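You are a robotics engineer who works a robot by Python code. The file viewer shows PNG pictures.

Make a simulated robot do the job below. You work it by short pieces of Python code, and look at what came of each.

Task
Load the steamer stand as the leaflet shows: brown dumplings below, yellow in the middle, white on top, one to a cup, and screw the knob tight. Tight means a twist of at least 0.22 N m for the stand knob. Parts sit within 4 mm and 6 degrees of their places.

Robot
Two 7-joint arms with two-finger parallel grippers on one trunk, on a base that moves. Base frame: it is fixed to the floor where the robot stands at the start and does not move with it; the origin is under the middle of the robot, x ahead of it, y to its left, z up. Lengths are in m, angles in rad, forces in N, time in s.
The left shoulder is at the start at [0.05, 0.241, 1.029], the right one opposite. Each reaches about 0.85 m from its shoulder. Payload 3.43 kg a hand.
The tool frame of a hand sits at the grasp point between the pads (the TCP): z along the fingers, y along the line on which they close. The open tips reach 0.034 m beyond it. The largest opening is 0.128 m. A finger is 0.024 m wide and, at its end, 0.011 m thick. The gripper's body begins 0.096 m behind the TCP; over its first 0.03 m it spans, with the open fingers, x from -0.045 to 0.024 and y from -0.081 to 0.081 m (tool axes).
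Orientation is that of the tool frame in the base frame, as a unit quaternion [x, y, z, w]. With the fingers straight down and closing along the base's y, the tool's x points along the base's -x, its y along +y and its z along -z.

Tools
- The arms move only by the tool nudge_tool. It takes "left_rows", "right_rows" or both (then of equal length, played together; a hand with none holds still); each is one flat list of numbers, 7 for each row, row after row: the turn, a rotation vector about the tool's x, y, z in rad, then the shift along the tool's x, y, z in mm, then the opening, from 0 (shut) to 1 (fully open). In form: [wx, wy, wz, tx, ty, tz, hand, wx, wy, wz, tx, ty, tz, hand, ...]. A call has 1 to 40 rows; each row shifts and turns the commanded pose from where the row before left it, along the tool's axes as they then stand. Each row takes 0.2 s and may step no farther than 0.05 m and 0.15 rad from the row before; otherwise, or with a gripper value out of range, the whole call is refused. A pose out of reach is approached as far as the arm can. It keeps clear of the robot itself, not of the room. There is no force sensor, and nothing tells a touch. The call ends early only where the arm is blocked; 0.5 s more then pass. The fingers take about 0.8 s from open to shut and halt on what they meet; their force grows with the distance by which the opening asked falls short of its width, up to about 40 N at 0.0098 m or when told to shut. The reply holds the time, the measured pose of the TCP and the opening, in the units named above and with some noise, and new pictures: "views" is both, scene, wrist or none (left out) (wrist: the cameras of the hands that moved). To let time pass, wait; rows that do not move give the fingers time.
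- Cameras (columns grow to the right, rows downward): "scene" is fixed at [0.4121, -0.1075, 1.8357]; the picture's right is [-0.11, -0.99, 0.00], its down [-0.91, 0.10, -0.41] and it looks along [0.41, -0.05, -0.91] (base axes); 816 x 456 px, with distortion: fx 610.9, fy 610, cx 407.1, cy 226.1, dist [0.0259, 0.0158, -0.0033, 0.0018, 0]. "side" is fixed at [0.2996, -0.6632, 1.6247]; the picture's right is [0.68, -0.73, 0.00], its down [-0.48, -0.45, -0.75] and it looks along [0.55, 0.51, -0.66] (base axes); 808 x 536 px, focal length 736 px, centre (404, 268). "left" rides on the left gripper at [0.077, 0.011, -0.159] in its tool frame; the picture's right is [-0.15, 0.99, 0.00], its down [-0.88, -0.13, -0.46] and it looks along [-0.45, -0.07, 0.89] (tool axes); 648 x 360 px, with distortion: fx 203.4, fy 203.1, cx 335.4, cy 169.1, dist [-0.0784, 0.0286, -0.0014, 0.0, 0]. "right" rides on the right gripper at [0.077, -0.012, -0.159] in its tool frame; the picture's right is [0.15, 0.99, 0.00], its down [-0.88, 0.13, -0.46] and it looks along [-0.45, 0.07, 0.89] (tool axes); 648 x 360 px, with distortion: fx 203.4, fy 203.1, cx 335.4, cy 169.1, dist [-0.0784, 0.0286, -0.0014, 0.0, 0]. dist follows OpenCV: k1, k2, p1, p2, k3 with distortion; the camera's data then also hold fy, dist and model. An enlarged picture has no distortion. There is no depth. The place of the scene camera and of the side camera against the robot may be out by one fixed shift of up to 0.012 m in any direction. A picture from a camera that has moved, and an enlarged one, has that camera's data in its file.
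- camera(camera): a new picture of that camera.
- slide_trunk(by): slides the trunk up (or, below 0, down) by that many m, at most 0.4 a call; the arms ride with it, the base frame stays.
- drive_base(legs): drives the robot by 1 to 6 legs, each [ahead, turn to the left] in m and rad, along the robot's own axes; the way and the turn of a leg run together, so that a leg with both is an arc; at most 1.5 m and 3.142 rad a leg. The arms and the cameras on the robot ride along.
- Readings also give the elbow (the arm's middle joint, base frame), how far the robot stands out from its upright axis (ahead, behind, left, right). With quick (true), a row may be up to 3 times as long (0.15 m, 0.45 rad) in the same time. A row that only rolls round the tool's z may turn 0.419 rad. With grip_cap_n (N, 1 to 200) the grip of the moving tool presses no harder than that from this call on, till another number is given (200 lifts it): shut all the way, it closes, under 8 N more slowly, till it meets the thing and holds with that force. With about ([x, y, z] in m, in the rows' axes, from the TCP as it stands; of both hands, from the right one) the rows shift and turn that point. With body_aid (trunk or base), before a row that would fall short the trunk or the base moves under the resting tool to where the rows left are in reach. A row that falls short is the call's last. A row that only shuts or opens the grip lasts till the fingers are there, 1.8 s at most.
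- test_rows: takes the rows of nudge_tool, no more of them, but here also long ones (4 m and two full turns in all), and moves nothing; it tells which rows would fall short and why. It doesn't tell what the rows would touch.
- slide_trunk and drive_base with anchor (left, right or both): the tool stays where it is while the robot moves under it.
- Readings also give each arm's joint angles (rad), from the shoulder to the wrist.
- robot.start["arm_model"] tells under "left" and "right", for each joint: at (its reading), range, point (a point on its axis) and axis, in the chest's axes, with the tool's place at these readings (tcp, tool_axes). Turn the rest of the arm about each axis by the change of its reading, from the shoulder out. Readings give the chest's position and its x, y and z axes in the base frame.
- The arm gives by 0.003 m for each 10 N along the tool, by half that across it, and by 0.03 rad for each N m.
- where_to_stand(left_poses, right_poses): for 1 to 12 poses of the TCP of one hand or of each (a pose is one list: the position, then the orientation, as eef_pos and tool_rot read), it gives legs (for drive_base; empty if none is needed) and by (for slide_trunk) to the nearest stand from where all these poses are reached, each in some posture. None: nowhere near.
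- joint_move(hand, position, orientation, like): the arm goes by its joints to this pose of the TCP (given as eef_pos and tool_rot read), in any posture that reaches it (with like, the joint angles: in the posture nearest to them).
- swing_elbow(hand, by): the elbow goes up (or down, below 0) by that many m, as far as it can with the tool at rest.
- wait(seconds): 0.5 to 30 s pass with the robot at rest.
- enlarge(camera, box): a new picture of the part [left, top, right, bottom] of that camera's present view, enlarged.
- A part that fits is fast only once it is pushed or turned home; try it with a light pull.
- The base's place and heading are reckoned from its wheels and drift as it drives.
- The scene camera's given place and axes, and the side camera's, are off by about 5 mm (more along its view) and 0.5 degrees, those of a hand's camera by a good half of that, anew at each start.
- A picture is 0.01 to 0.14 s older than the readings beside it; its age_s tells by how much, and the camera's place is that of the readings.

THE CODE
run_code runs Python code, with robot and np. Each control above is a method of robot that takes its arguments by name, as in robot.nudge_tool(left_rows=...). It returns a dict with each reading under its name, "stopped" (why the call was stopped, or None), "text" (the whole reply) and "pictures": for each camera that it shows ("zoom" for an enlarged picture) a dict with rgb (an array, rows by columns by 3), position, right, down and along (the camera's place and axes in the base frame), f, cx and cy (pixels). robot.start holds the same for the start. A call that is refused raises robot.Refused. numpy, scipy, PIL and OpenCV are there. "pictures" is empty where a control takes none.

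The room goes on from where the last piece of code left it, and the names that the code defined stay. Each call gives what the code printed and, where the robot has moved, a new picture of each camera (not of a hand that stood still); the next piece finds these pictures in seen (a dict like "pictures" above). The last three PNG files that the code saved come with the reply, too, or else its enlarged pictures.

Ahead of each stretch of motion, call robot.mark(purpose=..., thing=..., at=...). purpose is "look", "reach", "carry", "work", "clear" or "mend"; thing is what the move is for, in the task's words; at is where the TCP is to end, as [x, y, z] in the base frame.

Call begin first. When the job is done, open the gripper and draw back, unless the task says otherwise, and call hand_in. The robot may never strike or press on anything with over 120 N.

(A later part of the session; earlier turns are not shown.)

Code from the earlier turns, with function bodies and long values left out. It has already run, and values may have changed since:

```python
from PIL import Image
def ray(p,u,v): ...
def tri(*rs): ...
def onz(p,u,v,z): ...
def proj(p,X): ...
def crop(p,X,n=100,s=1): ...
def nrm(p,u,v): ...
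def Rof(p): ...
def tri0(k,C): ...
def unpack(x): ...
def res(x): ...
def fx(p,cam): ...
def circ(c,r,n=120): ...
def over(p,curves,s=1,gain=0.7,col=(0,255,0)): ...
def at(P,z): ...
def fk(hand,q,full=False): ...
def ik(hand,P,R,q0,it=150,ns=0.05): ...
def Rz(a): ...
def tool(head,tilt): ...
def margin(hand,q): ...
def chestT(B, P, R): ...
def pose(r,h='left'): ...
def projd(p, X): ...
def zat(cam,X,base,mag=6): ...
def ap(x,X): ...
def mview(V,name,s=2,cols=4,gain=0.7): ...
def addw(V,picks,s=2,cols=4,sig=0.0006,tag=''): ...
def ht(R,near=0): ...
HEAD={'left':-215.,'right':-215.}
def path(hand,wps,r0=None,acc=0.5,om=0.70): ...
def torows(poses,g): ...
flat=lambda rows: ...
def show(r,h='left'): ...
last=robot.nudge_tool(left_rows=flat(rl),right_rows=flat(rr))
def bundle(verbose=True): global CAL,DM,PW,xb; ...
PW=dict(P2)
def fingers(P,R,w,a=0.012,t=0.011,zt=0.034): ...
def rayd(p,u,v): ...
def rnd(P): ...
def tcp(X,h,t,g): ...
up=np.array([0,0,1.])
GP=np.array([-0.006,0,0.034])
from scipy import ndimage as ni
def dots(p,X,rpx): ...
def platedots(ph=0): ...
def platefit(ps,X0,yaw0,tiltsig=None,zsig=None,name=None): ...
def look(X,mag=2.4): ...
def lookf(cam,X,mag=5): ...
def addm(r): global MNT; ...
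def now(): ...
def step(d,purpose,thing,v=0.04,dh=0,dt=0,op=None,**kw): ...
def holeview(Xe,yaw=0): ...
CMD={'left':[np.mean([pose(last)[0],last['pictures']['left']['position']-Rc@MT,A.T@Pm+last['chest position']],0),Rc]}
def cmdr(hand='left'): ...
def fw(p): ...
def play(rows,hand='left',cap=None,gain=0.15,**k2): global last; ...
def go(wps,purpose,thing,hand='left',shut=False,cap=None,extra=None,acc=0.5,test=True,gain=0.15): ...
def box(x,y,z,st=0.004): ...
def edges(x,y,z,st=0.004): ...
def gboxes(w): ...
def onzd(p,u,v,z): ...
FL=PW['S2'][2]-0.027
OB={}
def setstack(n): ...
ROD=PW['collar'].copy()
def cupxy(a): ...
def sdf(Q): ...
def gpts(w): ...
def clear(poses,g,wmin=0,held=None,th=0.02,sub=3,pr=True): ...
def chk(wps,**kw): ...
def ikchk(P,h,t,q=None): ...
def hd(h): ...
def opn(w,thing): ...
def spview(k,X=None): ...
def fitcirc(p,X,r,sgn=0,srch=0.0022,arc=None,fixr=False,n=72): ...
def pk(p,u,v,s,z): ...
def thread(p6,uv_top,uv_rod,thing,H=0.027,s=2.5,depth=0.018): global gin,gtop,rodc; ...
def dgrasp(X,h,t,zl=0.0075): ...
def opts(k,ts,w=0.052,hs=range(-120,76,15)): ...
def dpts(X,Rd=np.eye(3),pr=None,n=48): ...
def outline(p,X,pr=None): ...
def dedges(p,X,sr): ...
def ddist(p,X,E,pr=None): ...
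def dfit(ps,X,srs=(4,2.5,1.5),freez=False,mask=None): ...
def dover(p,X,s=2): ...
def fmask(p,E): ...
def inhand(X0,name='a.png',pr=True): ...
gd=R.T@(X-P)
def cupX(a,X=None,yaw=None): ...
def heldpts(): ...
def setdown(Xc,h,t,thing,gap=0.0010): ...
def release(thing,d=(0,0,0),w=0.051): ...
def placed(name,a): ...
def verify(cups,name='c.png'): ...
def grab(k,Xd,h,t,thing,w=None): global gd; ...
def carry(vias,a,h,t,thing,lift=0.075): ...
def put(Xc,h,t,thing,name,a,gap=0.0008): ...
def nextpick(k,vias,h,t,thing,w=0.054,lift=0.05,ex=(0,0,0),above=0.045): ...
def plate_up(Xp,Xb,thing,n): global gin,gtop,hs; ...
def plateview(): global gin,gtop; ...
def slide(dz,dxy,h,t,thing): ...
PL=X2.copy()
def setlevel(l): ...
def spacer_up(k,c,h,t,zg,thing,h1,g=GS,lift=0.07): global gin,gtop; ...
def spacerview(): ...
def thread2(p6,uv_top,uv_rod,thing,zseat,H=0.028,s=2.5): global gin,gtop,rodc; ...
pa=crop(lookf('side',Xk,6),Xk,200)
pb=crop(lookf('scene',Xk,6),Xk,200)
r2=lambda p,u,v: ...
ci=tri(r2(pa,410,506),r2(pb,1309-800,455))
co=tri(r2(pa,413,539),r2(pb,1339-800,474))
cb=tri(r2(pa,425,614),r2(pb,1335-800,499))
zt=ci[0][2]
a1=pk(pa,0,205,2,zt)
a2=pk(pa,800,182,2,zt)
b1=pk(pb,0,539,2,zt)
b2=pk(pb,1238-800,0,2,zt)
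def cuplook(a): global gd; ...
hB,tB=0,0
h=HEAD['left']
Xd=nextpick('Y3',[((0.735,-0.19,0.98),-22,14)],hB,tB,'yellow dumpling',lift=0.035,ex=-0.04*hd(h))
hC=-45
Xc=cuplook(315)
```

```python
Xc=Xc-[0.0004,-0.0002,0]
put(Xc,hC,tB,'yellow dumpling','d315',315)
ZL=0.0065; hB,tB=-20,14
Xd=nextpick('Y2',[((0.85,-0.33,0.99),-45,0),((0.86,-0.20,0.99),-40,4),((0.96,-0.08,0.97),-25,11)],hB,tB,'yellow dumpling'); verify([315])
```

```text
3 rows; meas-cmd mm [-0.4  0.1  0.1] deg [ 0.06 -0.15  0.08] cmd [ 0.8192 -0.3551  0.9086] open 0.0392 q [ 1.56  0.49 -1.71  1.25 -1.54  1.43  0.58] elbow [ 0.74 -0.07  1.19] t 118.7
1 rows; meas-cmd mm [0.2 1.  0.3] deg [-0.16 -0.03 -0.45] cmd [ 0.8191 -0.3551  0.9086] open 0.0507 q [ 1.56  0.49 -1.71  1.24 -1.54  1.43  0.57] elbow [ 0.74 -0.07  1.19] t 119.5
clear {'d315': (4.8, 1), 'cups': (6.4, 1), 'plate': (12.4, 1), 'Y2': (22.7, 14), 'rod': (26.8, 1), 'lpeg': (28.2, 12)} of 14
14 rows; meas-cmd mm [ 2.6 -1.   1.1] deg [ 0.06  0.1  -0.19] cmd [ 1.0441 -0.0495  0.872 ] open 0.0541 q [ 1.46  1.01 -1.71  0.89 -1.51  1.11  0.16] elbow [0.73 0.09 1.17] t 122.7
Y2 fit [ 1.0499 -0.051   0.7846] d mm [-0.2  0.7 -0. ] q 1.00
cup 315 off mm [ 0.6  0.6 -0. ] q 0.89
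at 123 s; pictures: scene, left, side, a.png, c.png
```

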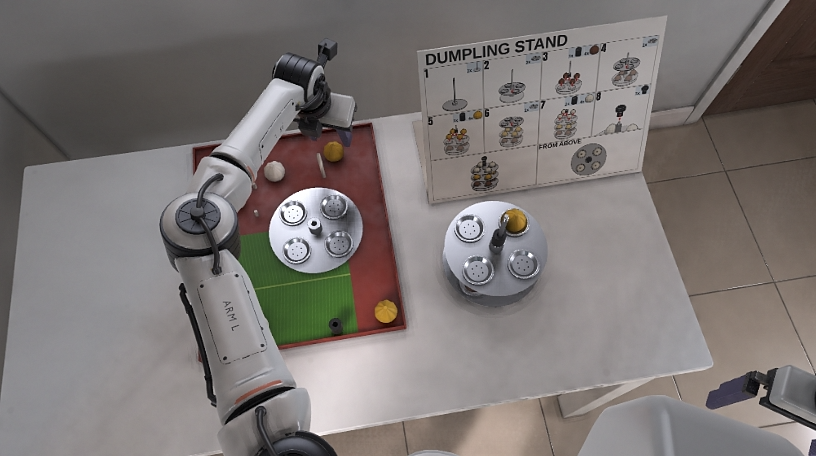

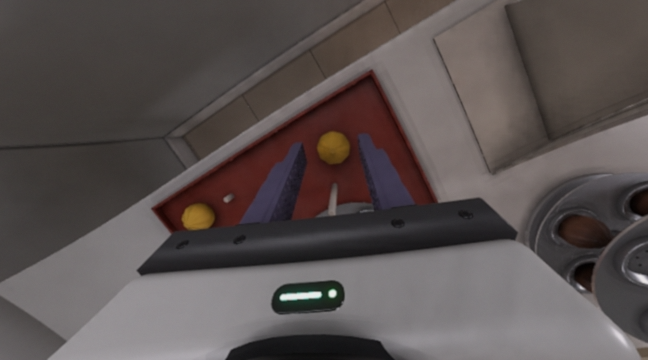

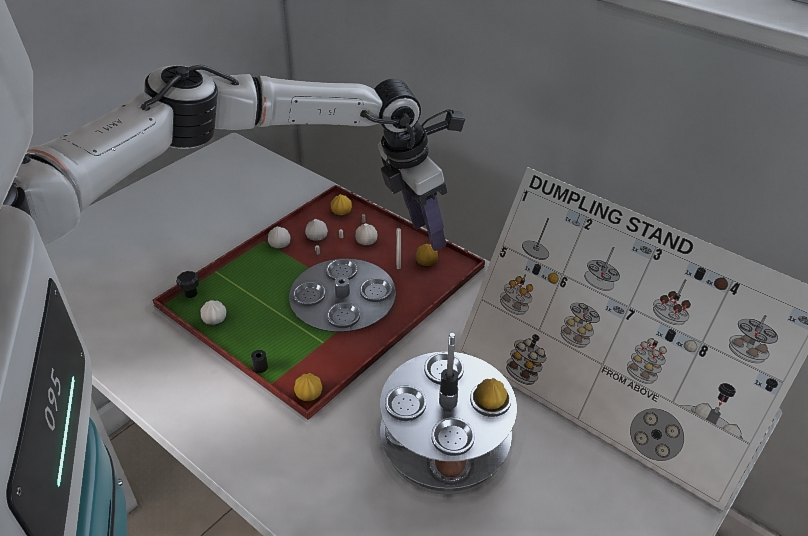

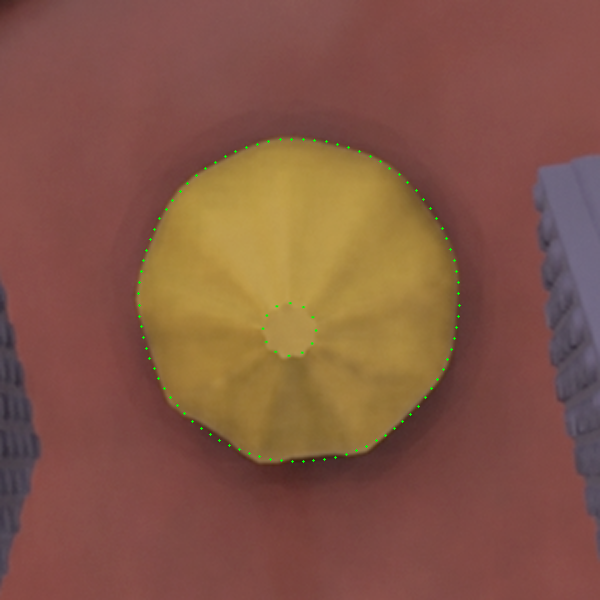

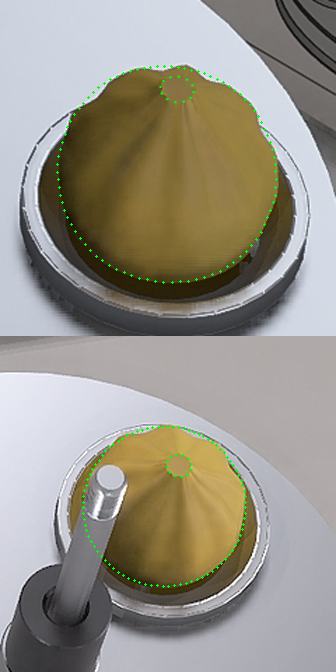

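```python
grab('Y2',Xd,hB,tB,'yellow dumpling')
hC=-45; carry([((0.80,-0.19,0.99),-38)],135,hC,tB,'yellow dumpling',lift=0.135)
Xc=cuplook(135)
```

```text
5 rows; meas-cmd mm [ 0.4 -0.9 -1. ] deg [-0.07  0.01 -0.21] cmd [ 1.044  -0.0489  0.827 ] open 0.0388 q [ 1.36  0.97 -1.7   0.84 -1.48  1.02  0.13] elbow [0.73 0.08 1.14] t 126.2
in hand [-0.0032 -0.0001  0.0427] d mm [ 1.  -0.5 -0. ] q 0.97
clear {'floor': (4.1, 1), 'cups': (8.1, 15), 'plate': (14.1, 15), 'lpeg': (20.3, 1), 'shub': (22.7, 15), 'sp': (23.7, 15), 'wall': (24.7, 1)} of 15
15 rows; meas-cmd mm [-2.9 -0.4  0.4] deg [-0.18  0.04  0.22] cmd [ 0.7353 -0.2715  0.9223] open 0.039 q [ 1.61  0.92 -1.76  2.08 -1.84  1.29  1.05] elbow [0.73 0.06 1.2 ] t 129.6
in hand [-0.0031 -0.0001  0.0427] d mm [ 0.1  0.  -0. ] q 0.96
rim pts 84 cup vs fixed [ 2.4 -1.2  0. ] dumpling-cup mm [-3.8  1.  14.2]
at 130 s; pictures: scene, left, side, c.png, a.png
```

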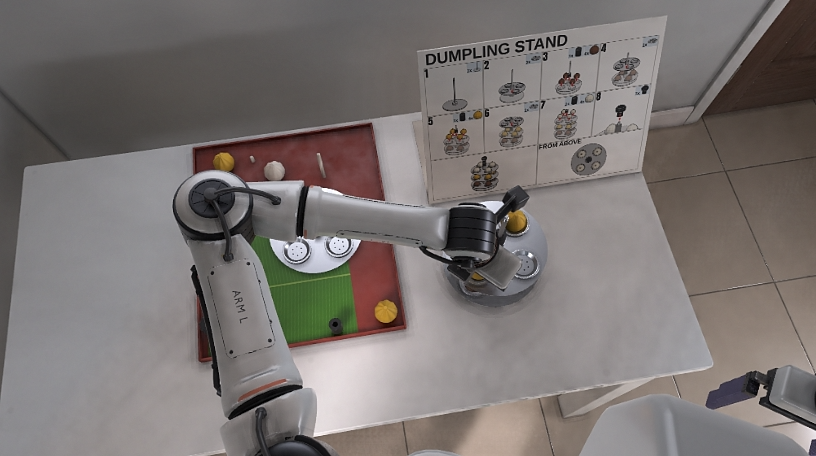

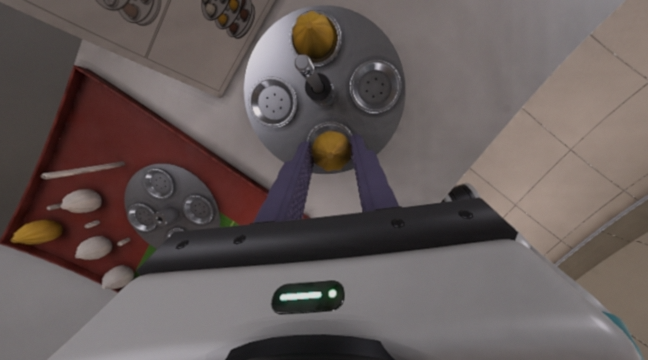

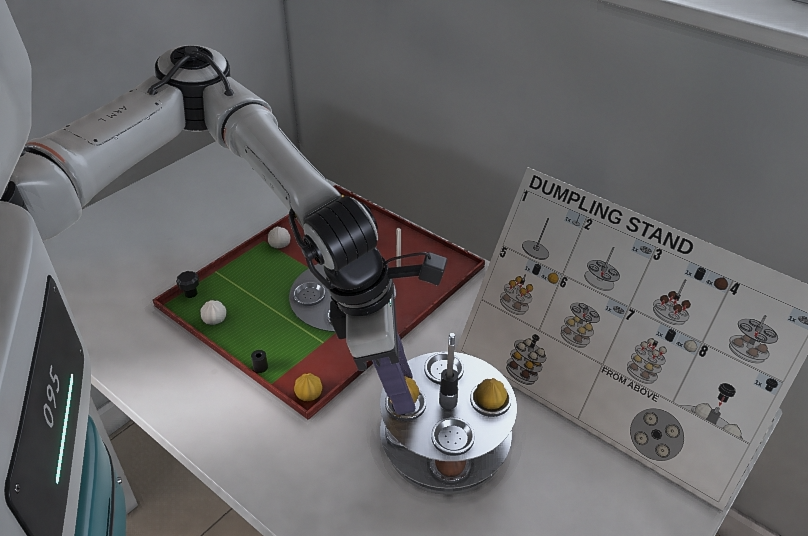

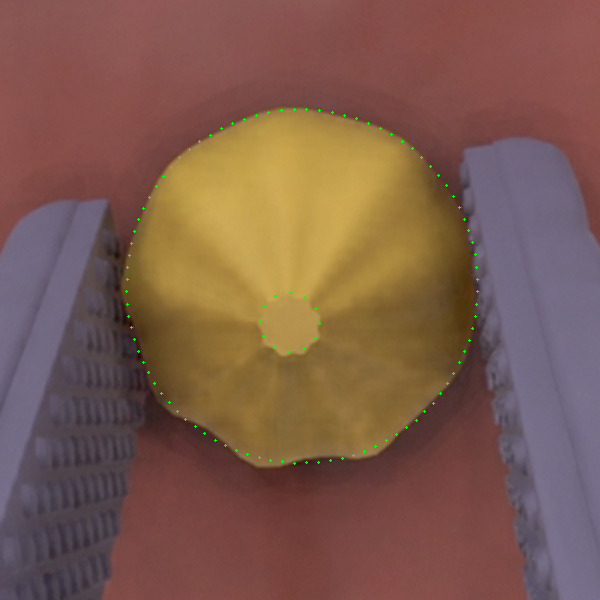

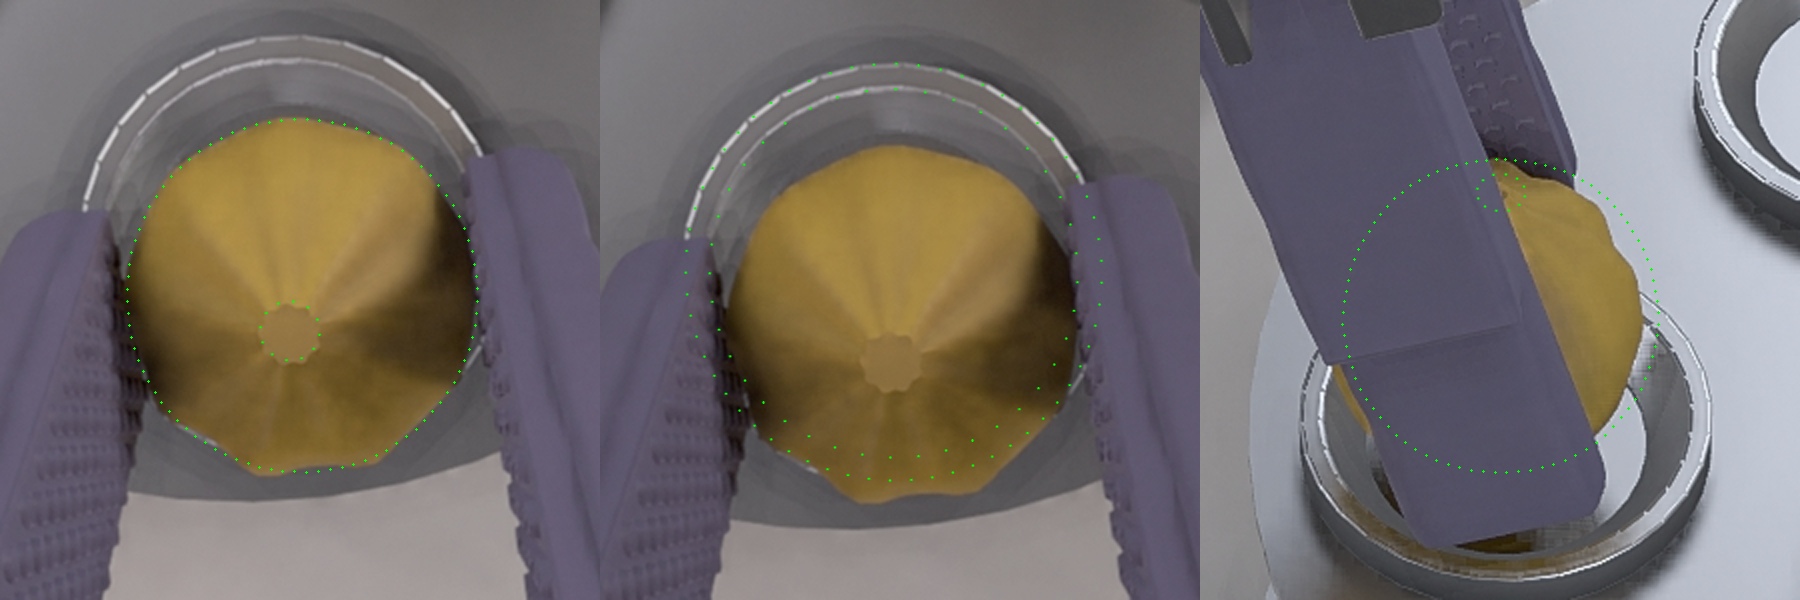

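```python
put(Xc,hC,tB,'yellow dumpling','d135',135)
hB,tB=8,16
Xd=nextpick('Y1',[((0.76,-0.18,0.99),-36,14)],hB,tB,'yellow dumpling'); verify([315,135])
```

```text
3 rows; meas-cmd mm [ 0.1 -0.  -0.2] deg [-0.14 -0.01 -0.29] cmd [ 0.7369 -0.2723  0.9096] open 0.039 q [ 1.59  0.92 -1.77  2.06 -1.86  1.27  1.03] elbow [0.74 0.06 1.19] t 130.6
1 rows; meas-cmd mm [ 0.4 -0.1 -0.1] deg [-0.11 -0.01 -0.23] cmd [ 0.7369 -0.2723  0.9096] open 0.051 q [ 1.59  0.92 -1.77  2.06 -1.86  1.26  1.03] elbow [0.74 0.06 1.19] t 131.4
clear {'d135': (4.5, 1), 'cups': (5.6, 1), 'plate': (11.6, 1), 'Y1': (22.7, 16)} of 16
16 rows; meas-cmd mm [-0.   0.2  1.1] deg [ 0.13 -0.01  0.12] cmd [1.0471 0.1628 0.8721] open 0.0542 q [ 1.47  1.26 -1.82  0.77 -1.41  1.04  0.26] elbow [0.69 0.16 1.17] t 135.2
Y1 fit [1.0545 0.1636 0.7846] d mm [ 0.  -0.3 -0. ] q 1.00
cup 315 off mm [ 0.7  0.6 -0. ] q 0.88
cup 135 off mm [ 0.6  0.5 -0. ] q 0.90
at 135 s; pictures: scene, left, side, a.png, c.png
```

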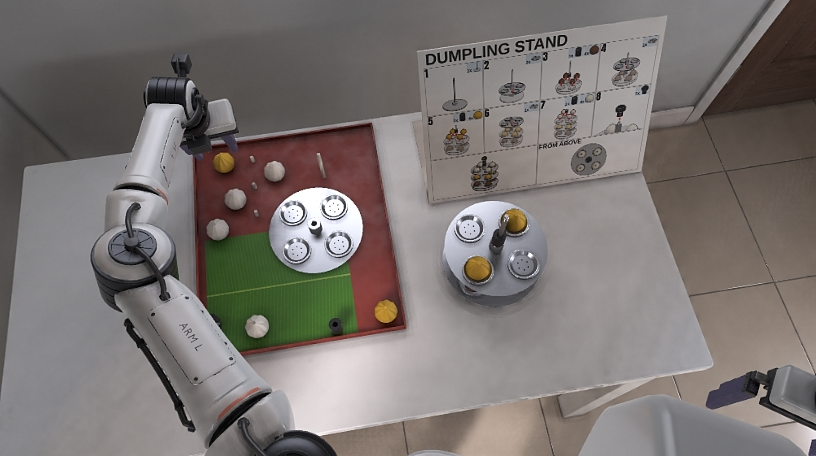

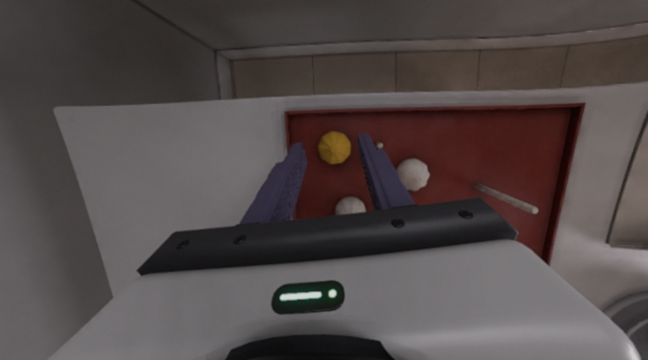

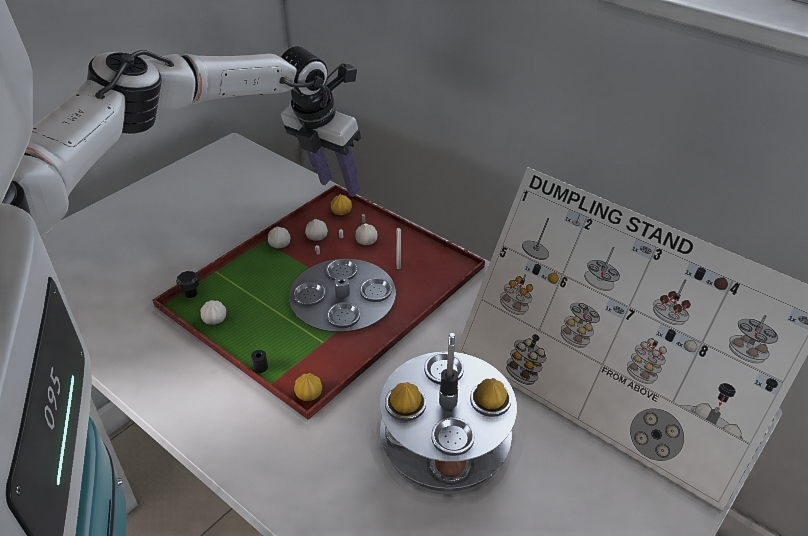

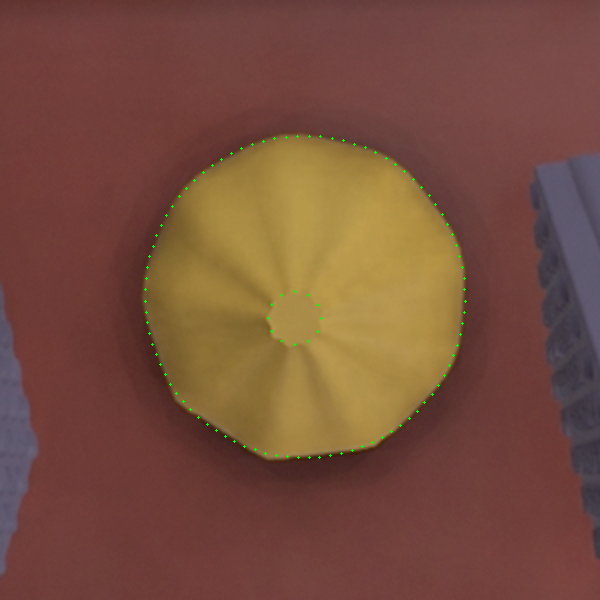

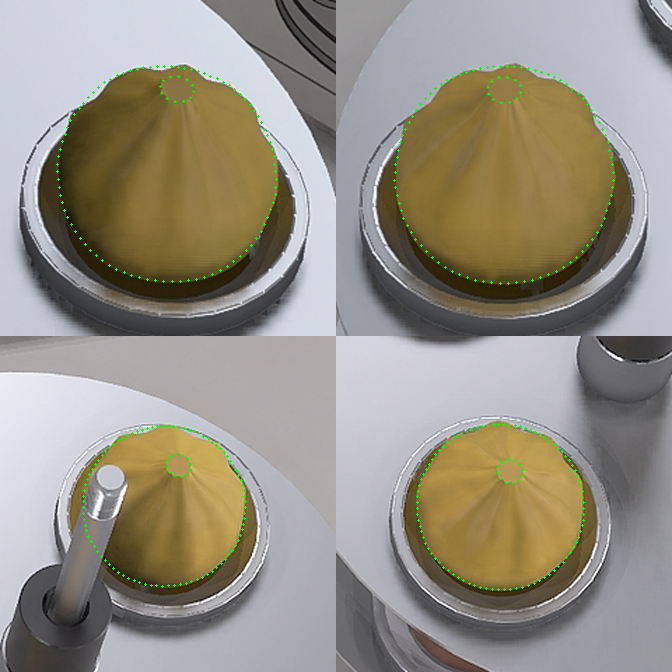

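```python
grab('Y1',Xd,hB,tB,'yellow dumpling')
hC=45; carry([((0.715,-0.23,0.995),35),((0.712,-0.335,0.995),43)],225,hC,tB,'yellow dumpling',lift=0.1)
Xc=cuplook(225)
```

```text
5 rows; meas-cmd mm [-0.9 -1.2 -1. ] deg [ 0.14 -0.12  0.12] cmd [1.0471 0.1626 0.8271] open 0.0382 q [ 1.32  1.2  -1.81  0.68 -1.32  0.94  0.22] elbow [0.7  0.15 1.15] t 139.0
in hand [-0.0038 -0.0001  0.0429] d mm [0.5 0.  0. ] q 0.97
clear {'floor': (4.1, 1), 'cups': (8.1, 20), 'plate': (14.1, 20), 'wall': (19.2, 1), 'peg0': (19.8, 1), 'shub': (22.4, 20), 'sp': (23.4, 19), 'rod': (24.7, 16), 'd315': (28.4, 20), 'd135': (28.5, 20)} of 20
20 rows; meas-cmd mm [ 0.1  0.7 -1. ] deg [ 0.24  0.07 -0.34] cmd [ 0.7348 -0.3602  0.9224] open 0.0382 q [ 1.62  0.34 -1.77  1.5  -1.66  1.63  2.56] elbow [ 0.73 -0.11  1.2 ] t 143.4
in hand [-0.004  -0.0001  0.0429] d mm [-0.1 -0.1 -0. ] q 0.99
rim pts 75 cup vs fixed [1.2 0.2 0. ] dumpling-cup mm [-1.3  0.1 13.5]
at 143 s; pictures: scene, left, side, c.png, a.png
```

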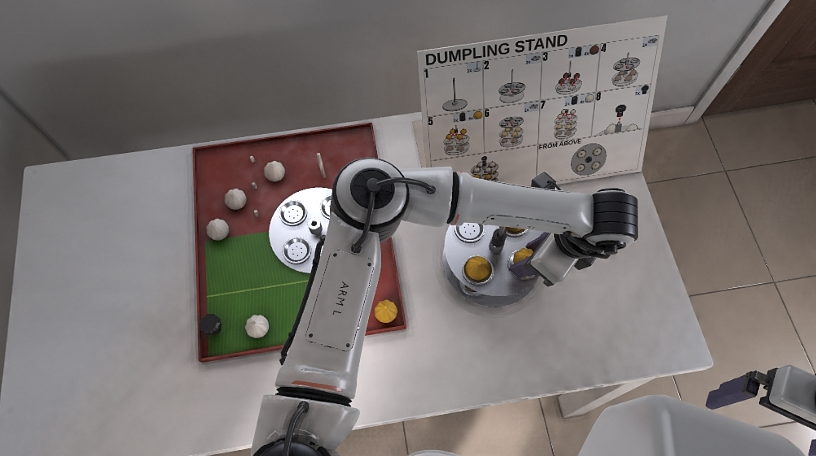

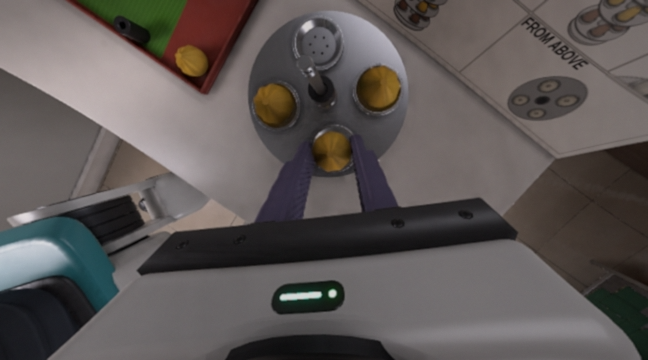

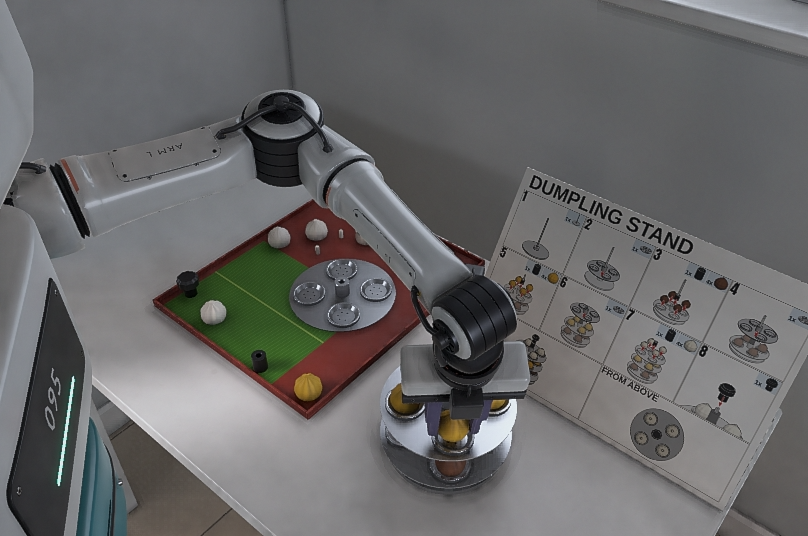

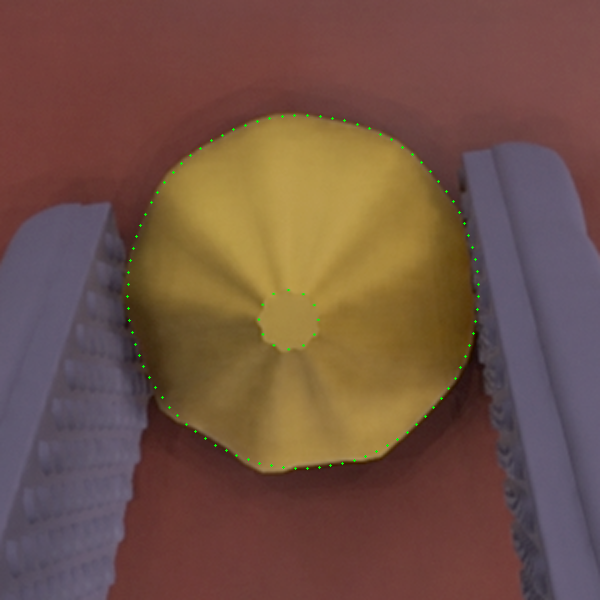

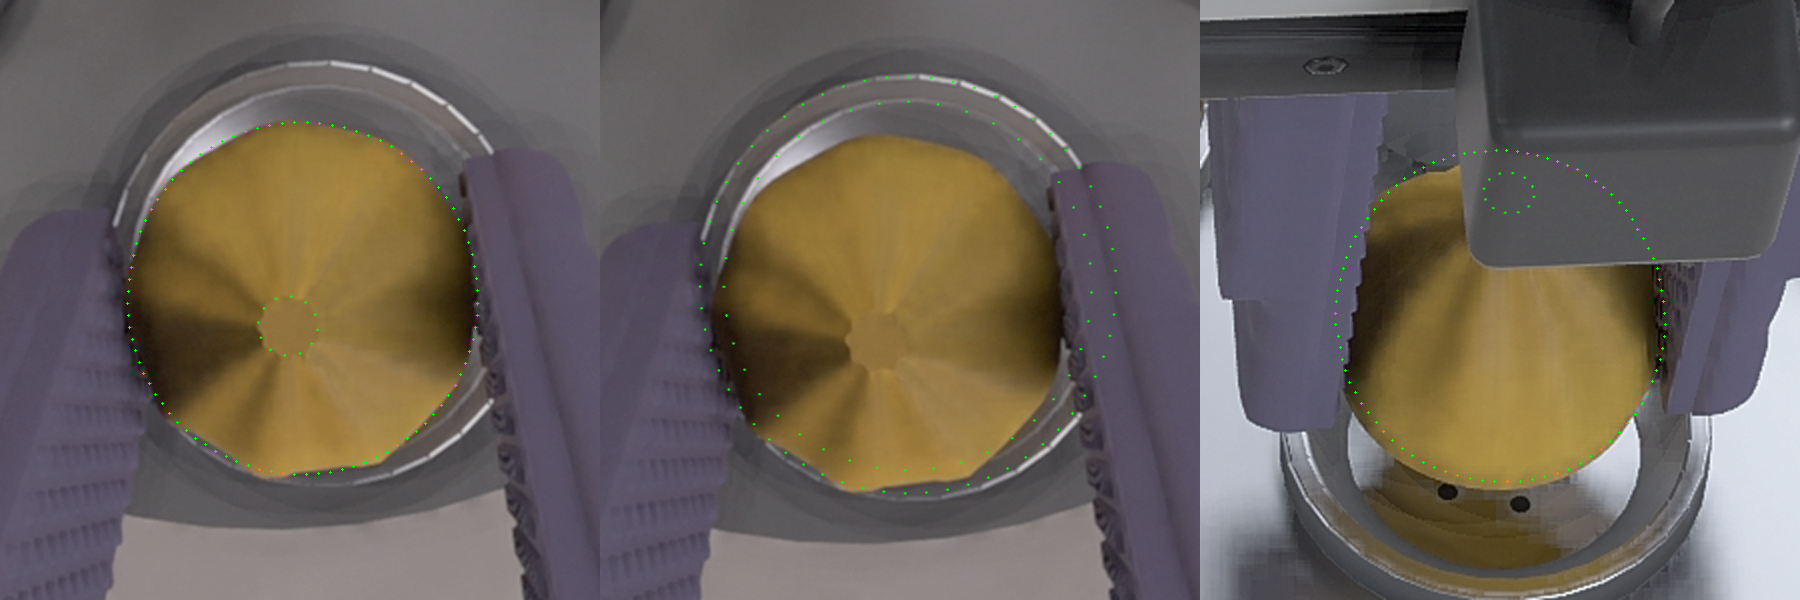

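```python
put(Xc,hC,tB,'yellow dumpling','d225',225)
hB,tB=48,0; ZL=0.0085
Xd=nextpick('Y4',[((0.705,-0.335,0.995),45,14),((0.695,-0.22,0.985),47,6)],hB,tB,'yellow dumpling',w=0.045,ex=(-0.004,-0.004,0),above=0.035); verify([315,135,225])
Pg=dgrasp(Xd,hB,tB,ZL)+0.006*hd(hB)
p=crop(look(Xd+0.01*up,3.5),Xd+0.01*up,150)
wl=[np.linspace(ci[0],ci[0]+0.06*hd(1.0),30),np.linspace(ci[0],ci[0]+0.06*hd(91.6),30)]
Image.fromarray(over(p,[c for i,c in enumerate(fingers(Pg,tool(hB,tB),0.044)) if i%3==0]+wl,3)).save('b.png')
```

```text
3 rows; meas-cmd mm [ 0.8 -0.1  0. ] deg [0.03 0.07 0.27] cmd [ 0.7358 -0.36    0.9097] open 0.0382 q [ 1.6   0.34 -1.78  1.49 -1.68  1.61  2.56] elbow [ 0.73 -0.11  1.19] t 144.4
1 rows; meas-cmd mm [ 0.9  0.3 -0.1] deg [ 0.21 -0.11  0.22] cmd [ 0.7359 -0.36    0.9097] open 0.0515 q [ 1.6   0.34 -1.78  1.49 -1.68  1.61  2.56] elbow [ 0.73 -0.11  1.19] t 145.1
clear {'d225': (4.2, 1), 'cups': (5.4, 1), 'plate': (11.4, 1), 'Y4': (12.9, 11), 'd315': (24.6, 1), 'd135': (25.3, 1)} of 11
11 rows; meas-cmd mm [-0.5  1.4  1. ] deg [-0.06 -0.15 -0.35] cmd [ 0.7119 -0.1146  0.8621] open 0.0452 q [ 1.46  1.32 -1.79  2.21 -1.79  1.33  2.37] elbow [0.68 0.18 1.17] t 147.7
Y4 fit [ 0.7131 -0.1147  0.7846] d mm [ 1.1 -0.1  0. ] q 0.93
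cup 315 off mm [ 0.7  0.6 -0. ] q 0.89
cup 135 off mm [ 0.5  0.6 -0. ] q 0.88
cup 225 off mm [-0.5  0.4 -0. ] q 0.89
at 148 s; pictures: scene, left, side, a.png, c.png, b.png
```

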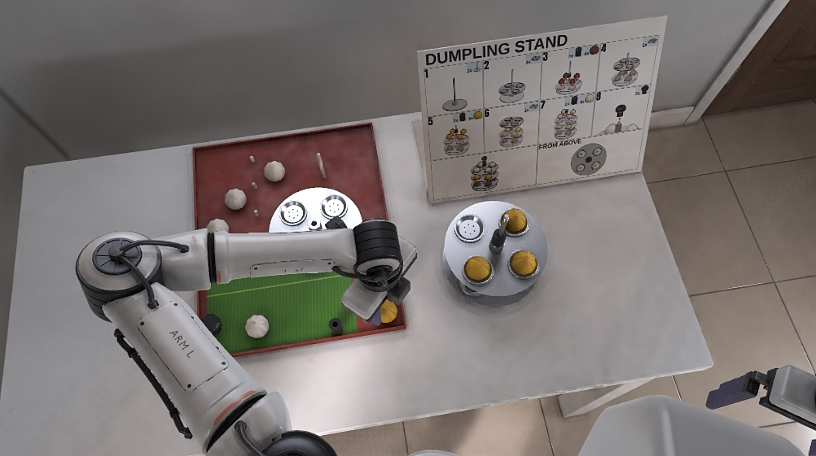

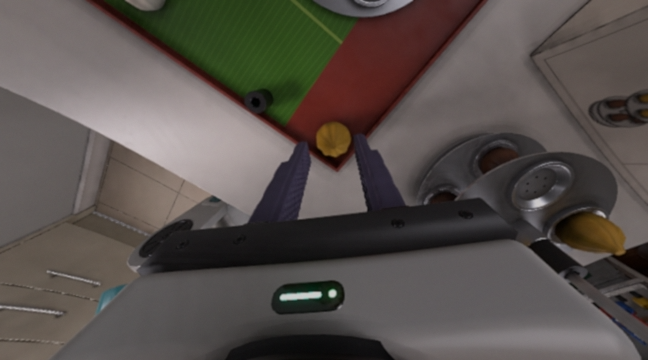

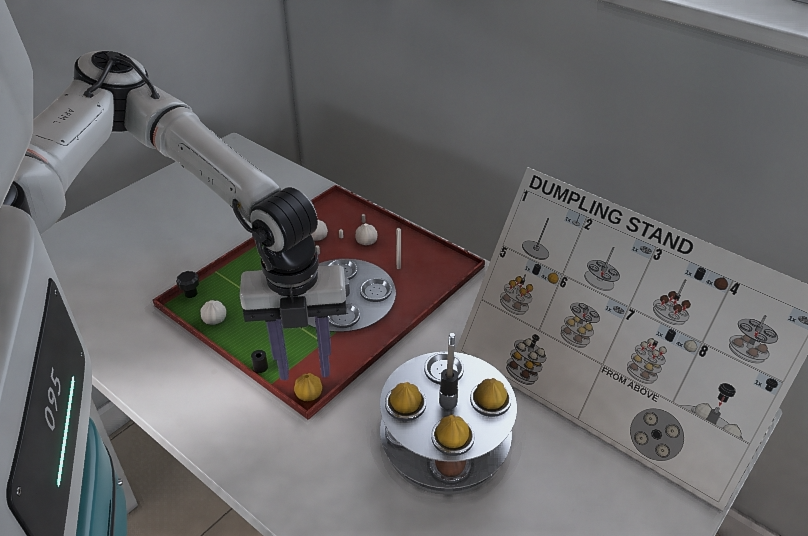

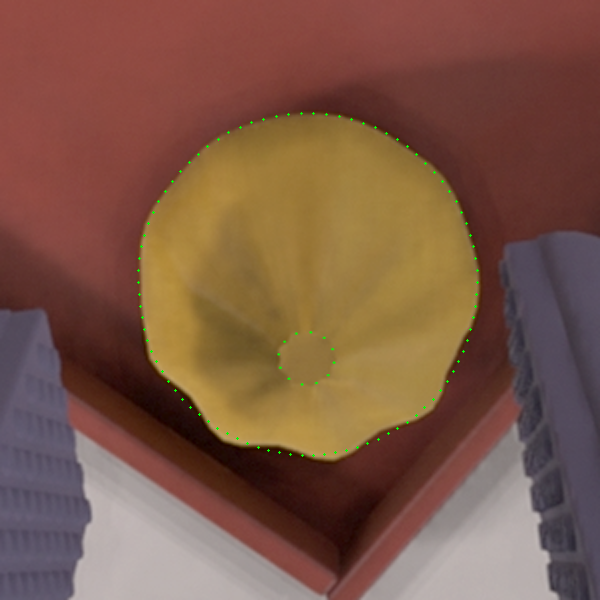

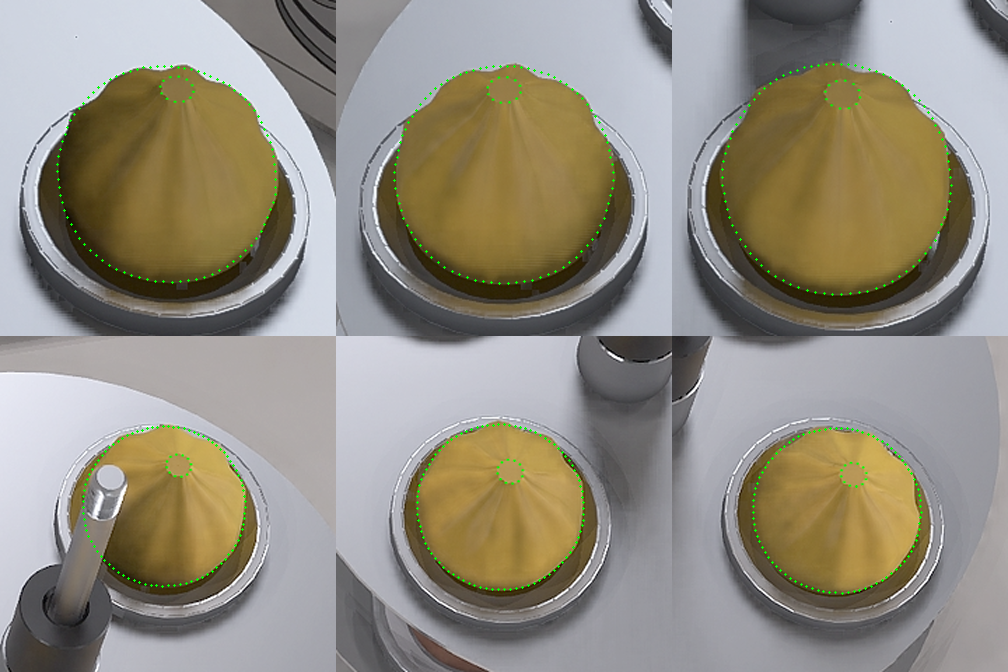

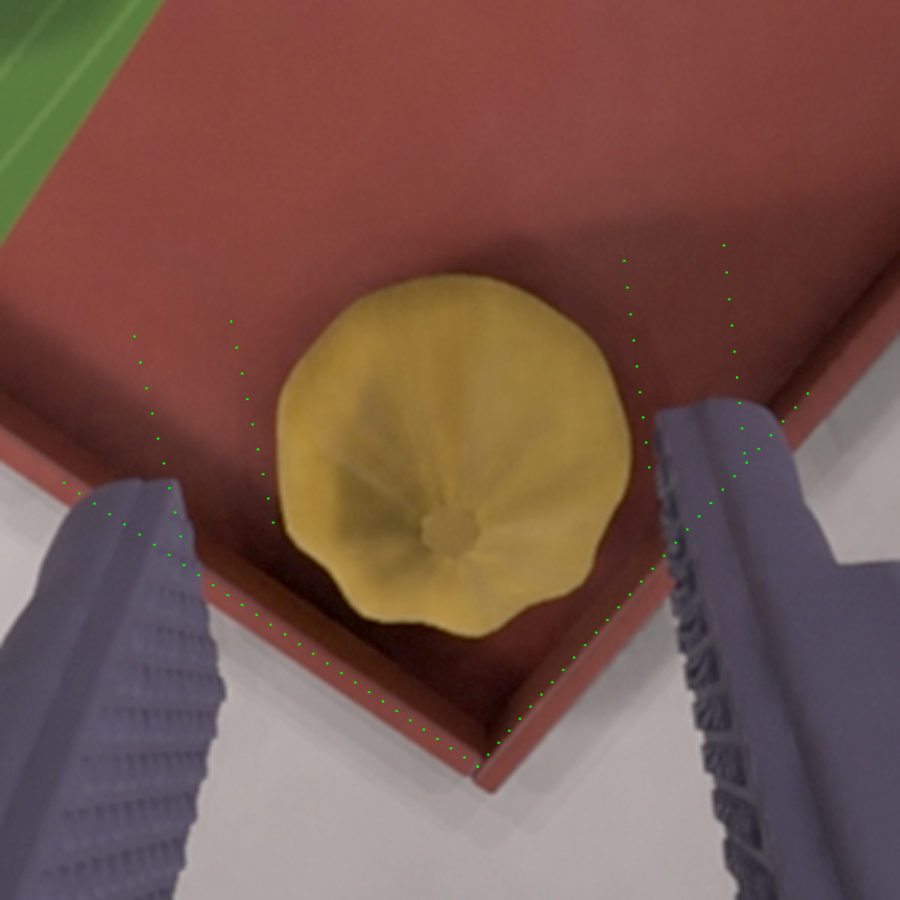

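```python
hB=50.5; Pg=dgrasp(Xd-[0.0003,0,0],hB,tB,ZL)+0.006*hd(hB)
go([(Pg+0.02*up,hB,tB,0.05,0.005,None),(Pg,hB,tB,0.03,0,None)],'reach','yellow dumpling',shut=True,cap=5,gain=0.2)
X,im=inhand(Xd); P,R=CMD['left']; gd=R.T@(X-P)
p=crop(lookf('side',X+0.015*up,5),X+0.015*up,150)
Image.fromarray(np.hstack([im,over(p,fingers(P,R,last['left_opening']),2)])).save('a.png')
```

```text
6 rows; meas-cmd mm [-0.3 -0.6 -0.9] deg [-0.05  0.1   0.07] cmd [ 0.7166 -0.1101  0.8271] open 0.039 q [ 1.45  1.29 -1.9   2.15 -1.85  1.23  2.41] elbow [0.69 0.17 1.17] t 150.8
in hand [-0.0059 -0.0002  0.0423] d mm [-0.5  0.1  0. ] q 0.93
at 151 s; pictures: scene, left, side, a.png
```

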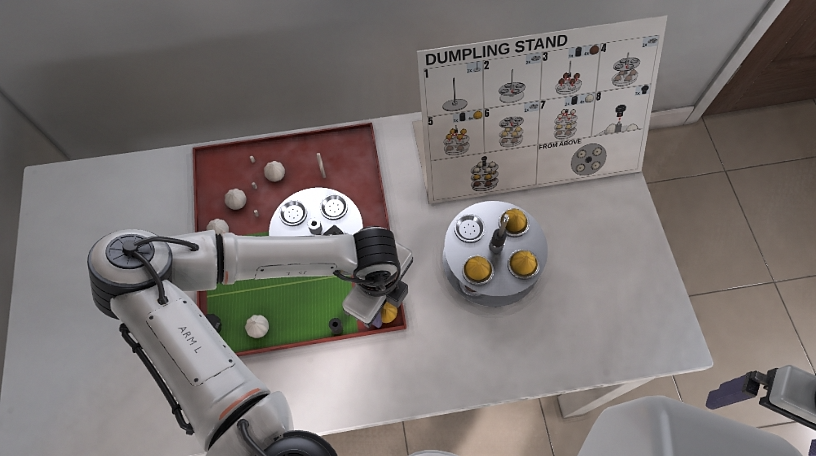

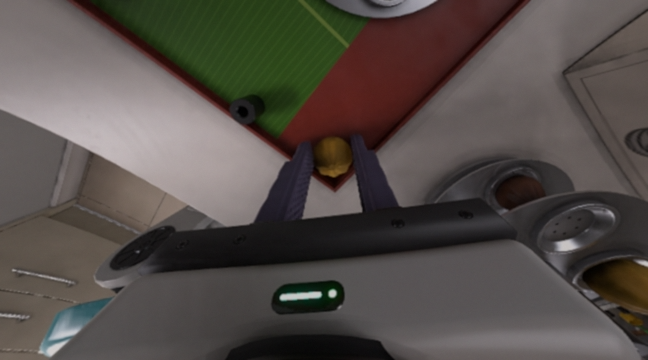

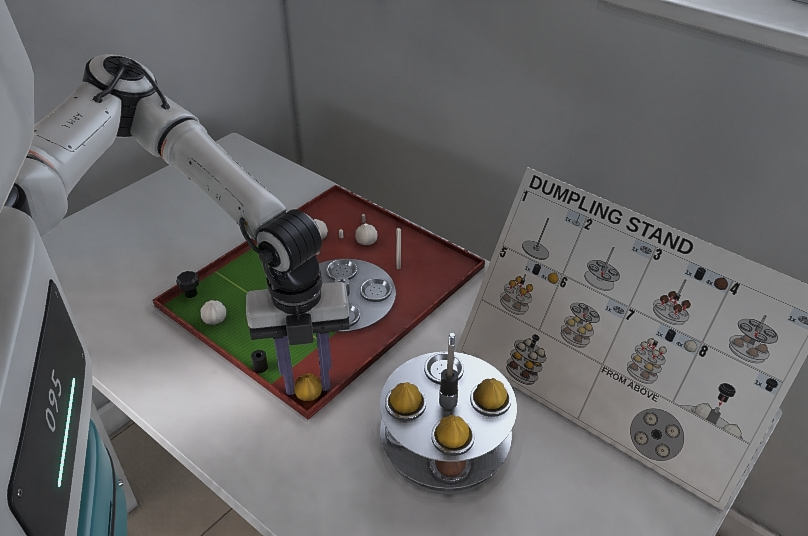

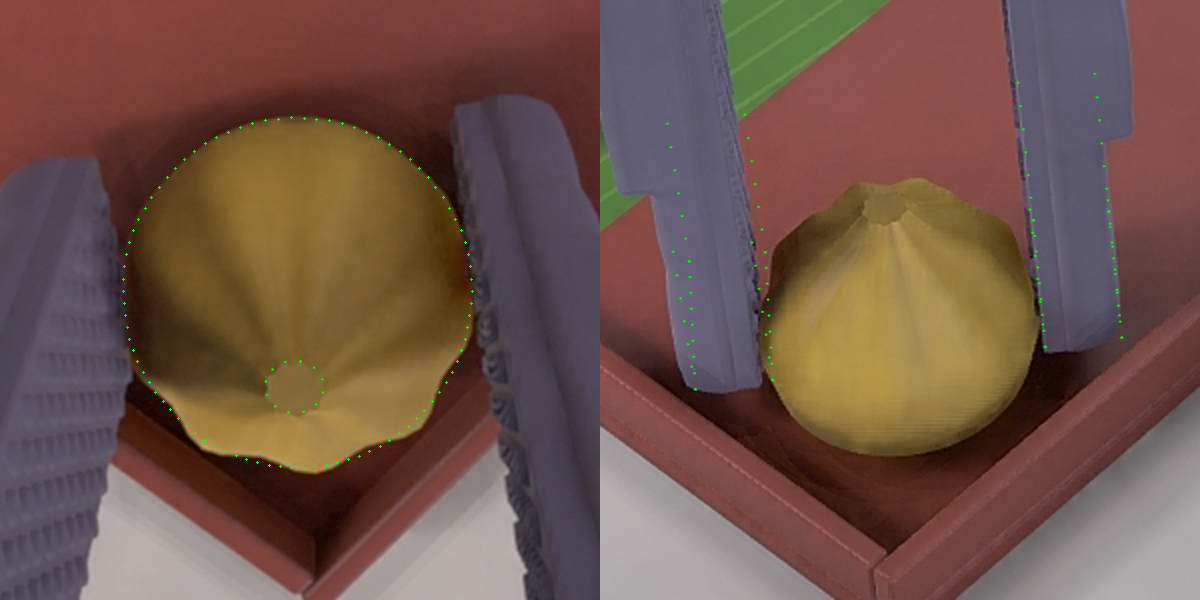

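```python
OB.pop('Y4'); hC=45
carry([((0.79,-0.21,0.975),47)],45,hC,tB,'yellow dumpling',lift=0.1)
Xc=cuplook(45)
```

```text
clear {'wall': (2.9, 1), 'floor': (4.0, 1), 'cups': (8.1, 10), 'plate': (14.1, 10), 'shub': (24.2, 10), 'sp': (25.2, 9)} of 10
10 rows; meas-cmd mm [ 0.7  0.1 -2.4] deg [-0.11 -0.04  0.18] cmd [ 0.8226 -0.2725  0.9225] open 0.039 q [ 1.57  0.76 -1.68  1.52 -1.56  1.47  2.16] elbow [0.74 0.02 1.19] t 153.2
in hand [-0.0058 -0.0002  0.0423] d mm [ 0.1  0.1 -0. ] q 0.94
rim pts 78 cup vs fixed [0.6 1.  0. ] dumpling-cup mm [-0.2 -0.9 12.8]
at 153 s; pictures: scene, left, side, a.png
```

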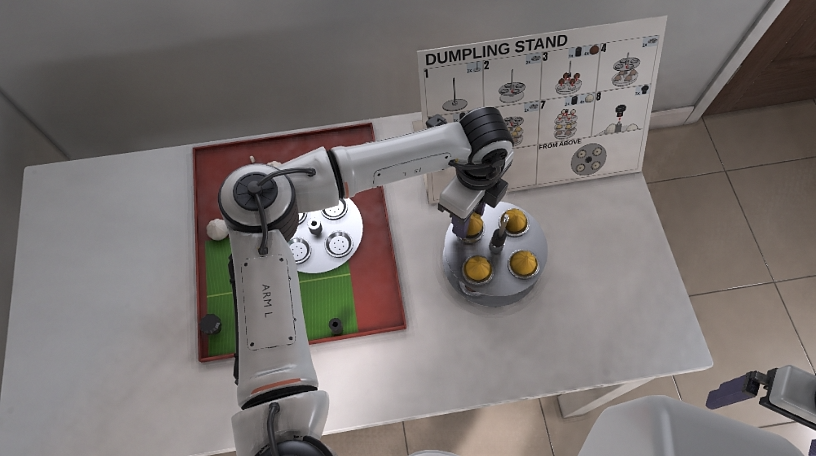

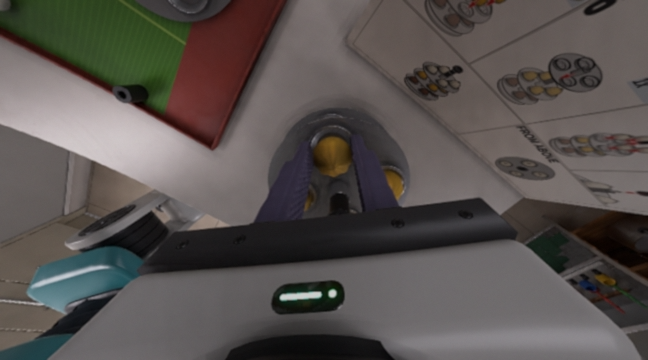

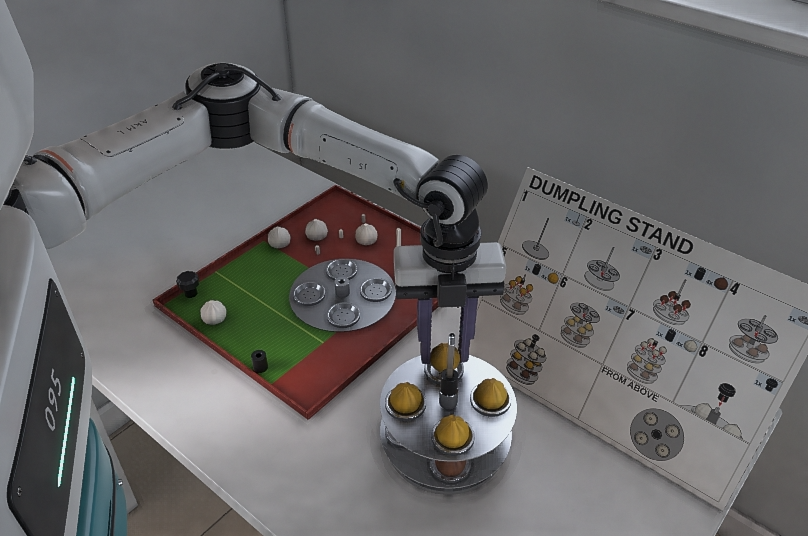

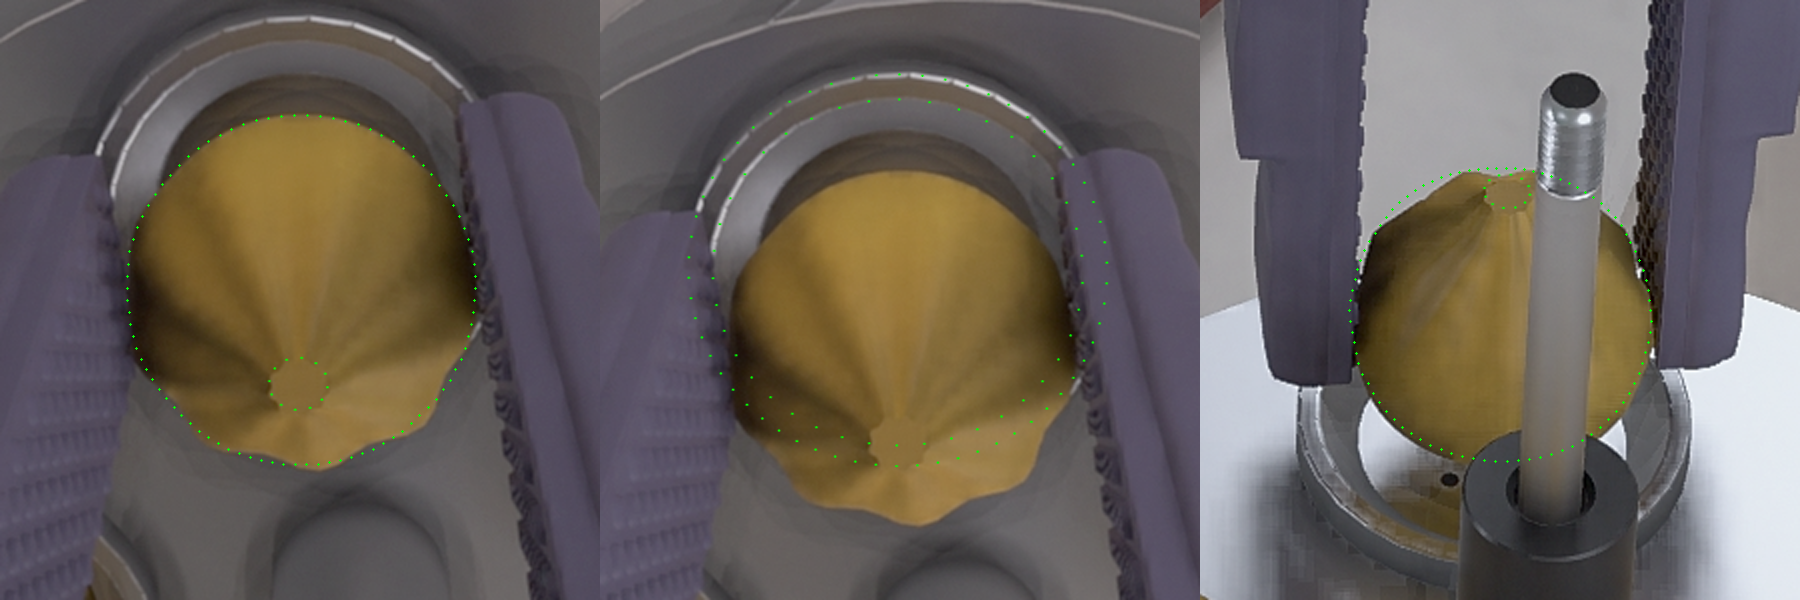

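```python
put(Xc-0.0004*up,hC,tB,'yellow dumpling','d45',45); ZL=0.0065
P=CMD['left'][0]; hp,tp=-20,25; Xb=at(PW['hub'],FL)
Pg=tcp(Xb+0.012*up,hp,tp,GP)
wps=[(P+[0.002,0.002,0.05],45,0,0.13,0.015,None),(np.array([0.835,-0.20,0.975]),32,4,0.24,0.05,0.04),(Pg+0.085*up-0.01*hd(hp),hp+5,tp-2,0.24,0.03,None),(Pg+0.04*up,hp,tp,0.2,0,None)]
o=chk(wps,th=0.03); bad={k:v for k,v in o.items() if v[1]>3 and v[0]<6}
if not bad:
    go(wps,'reach','third steamer plate',gain=0.5)
    Xp,Rp=platefit([look(Xb,2.4)],Xb,1.5,name='a.png')
    verify([315,135,45,225])
```

```text
3 rows; meas-cmd mm [-0.1  0.6  0.1] deg [-0.11 -0.04  0.18] cmd [ 0.823  -0.2719  0.9094] open 0.039 q [ 1.56  0.76 -1.68  1.52 -1.57  1.45  2.16] elbow [0.74 0.02 1.18] t 154.3
1 rows; meas-cmd mm [ 0.3  0.4 -0.1] deg [-0.13  0.07  0.25] cmd [ 0.8229 -0.2718  0.9094] open 0.0508 q [ 1.56  0.76 -1.68  1.52 -1.57  1.45  2.16] elbow [0.74 0.02 1.18] t 155.0
clear {'d45': (5.0, 1), 'cups': (7.1, 1), 'plate': (13.0, 1), 'hub': (21.3, 13)} of 13
13 rows; meas-cmd mm [-0.8  0.3  1.3] deg [-0.05  0.04  0.06] cmd [ 0.8829 -0.0009  0.8699] open 0.0391 q [ 1.46  1.66 -1.82  1.96 -2.01  0.89  0.74] elbow [0.61 0.25 1.18] t 158.1
plate: dots [18] rms 0.45 bottom [ 0.8921 -0.0037  0.7842] tilt deg [ 0.32 -0.05] yaw 1.79
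cup 315 off mm [ 0.7  0.6 -0. ] q 0.88
cup 135 off mm [ 0.6  0.6 -0. ] q 0.89
cup 45 off mm [-0.5  0.5 -0. ] q 0.89
cup 225 off mm [-0.4  0.4 -0. ] q 0.89
at 158 s; pictures: scene, left, side, a.png, c.png
```

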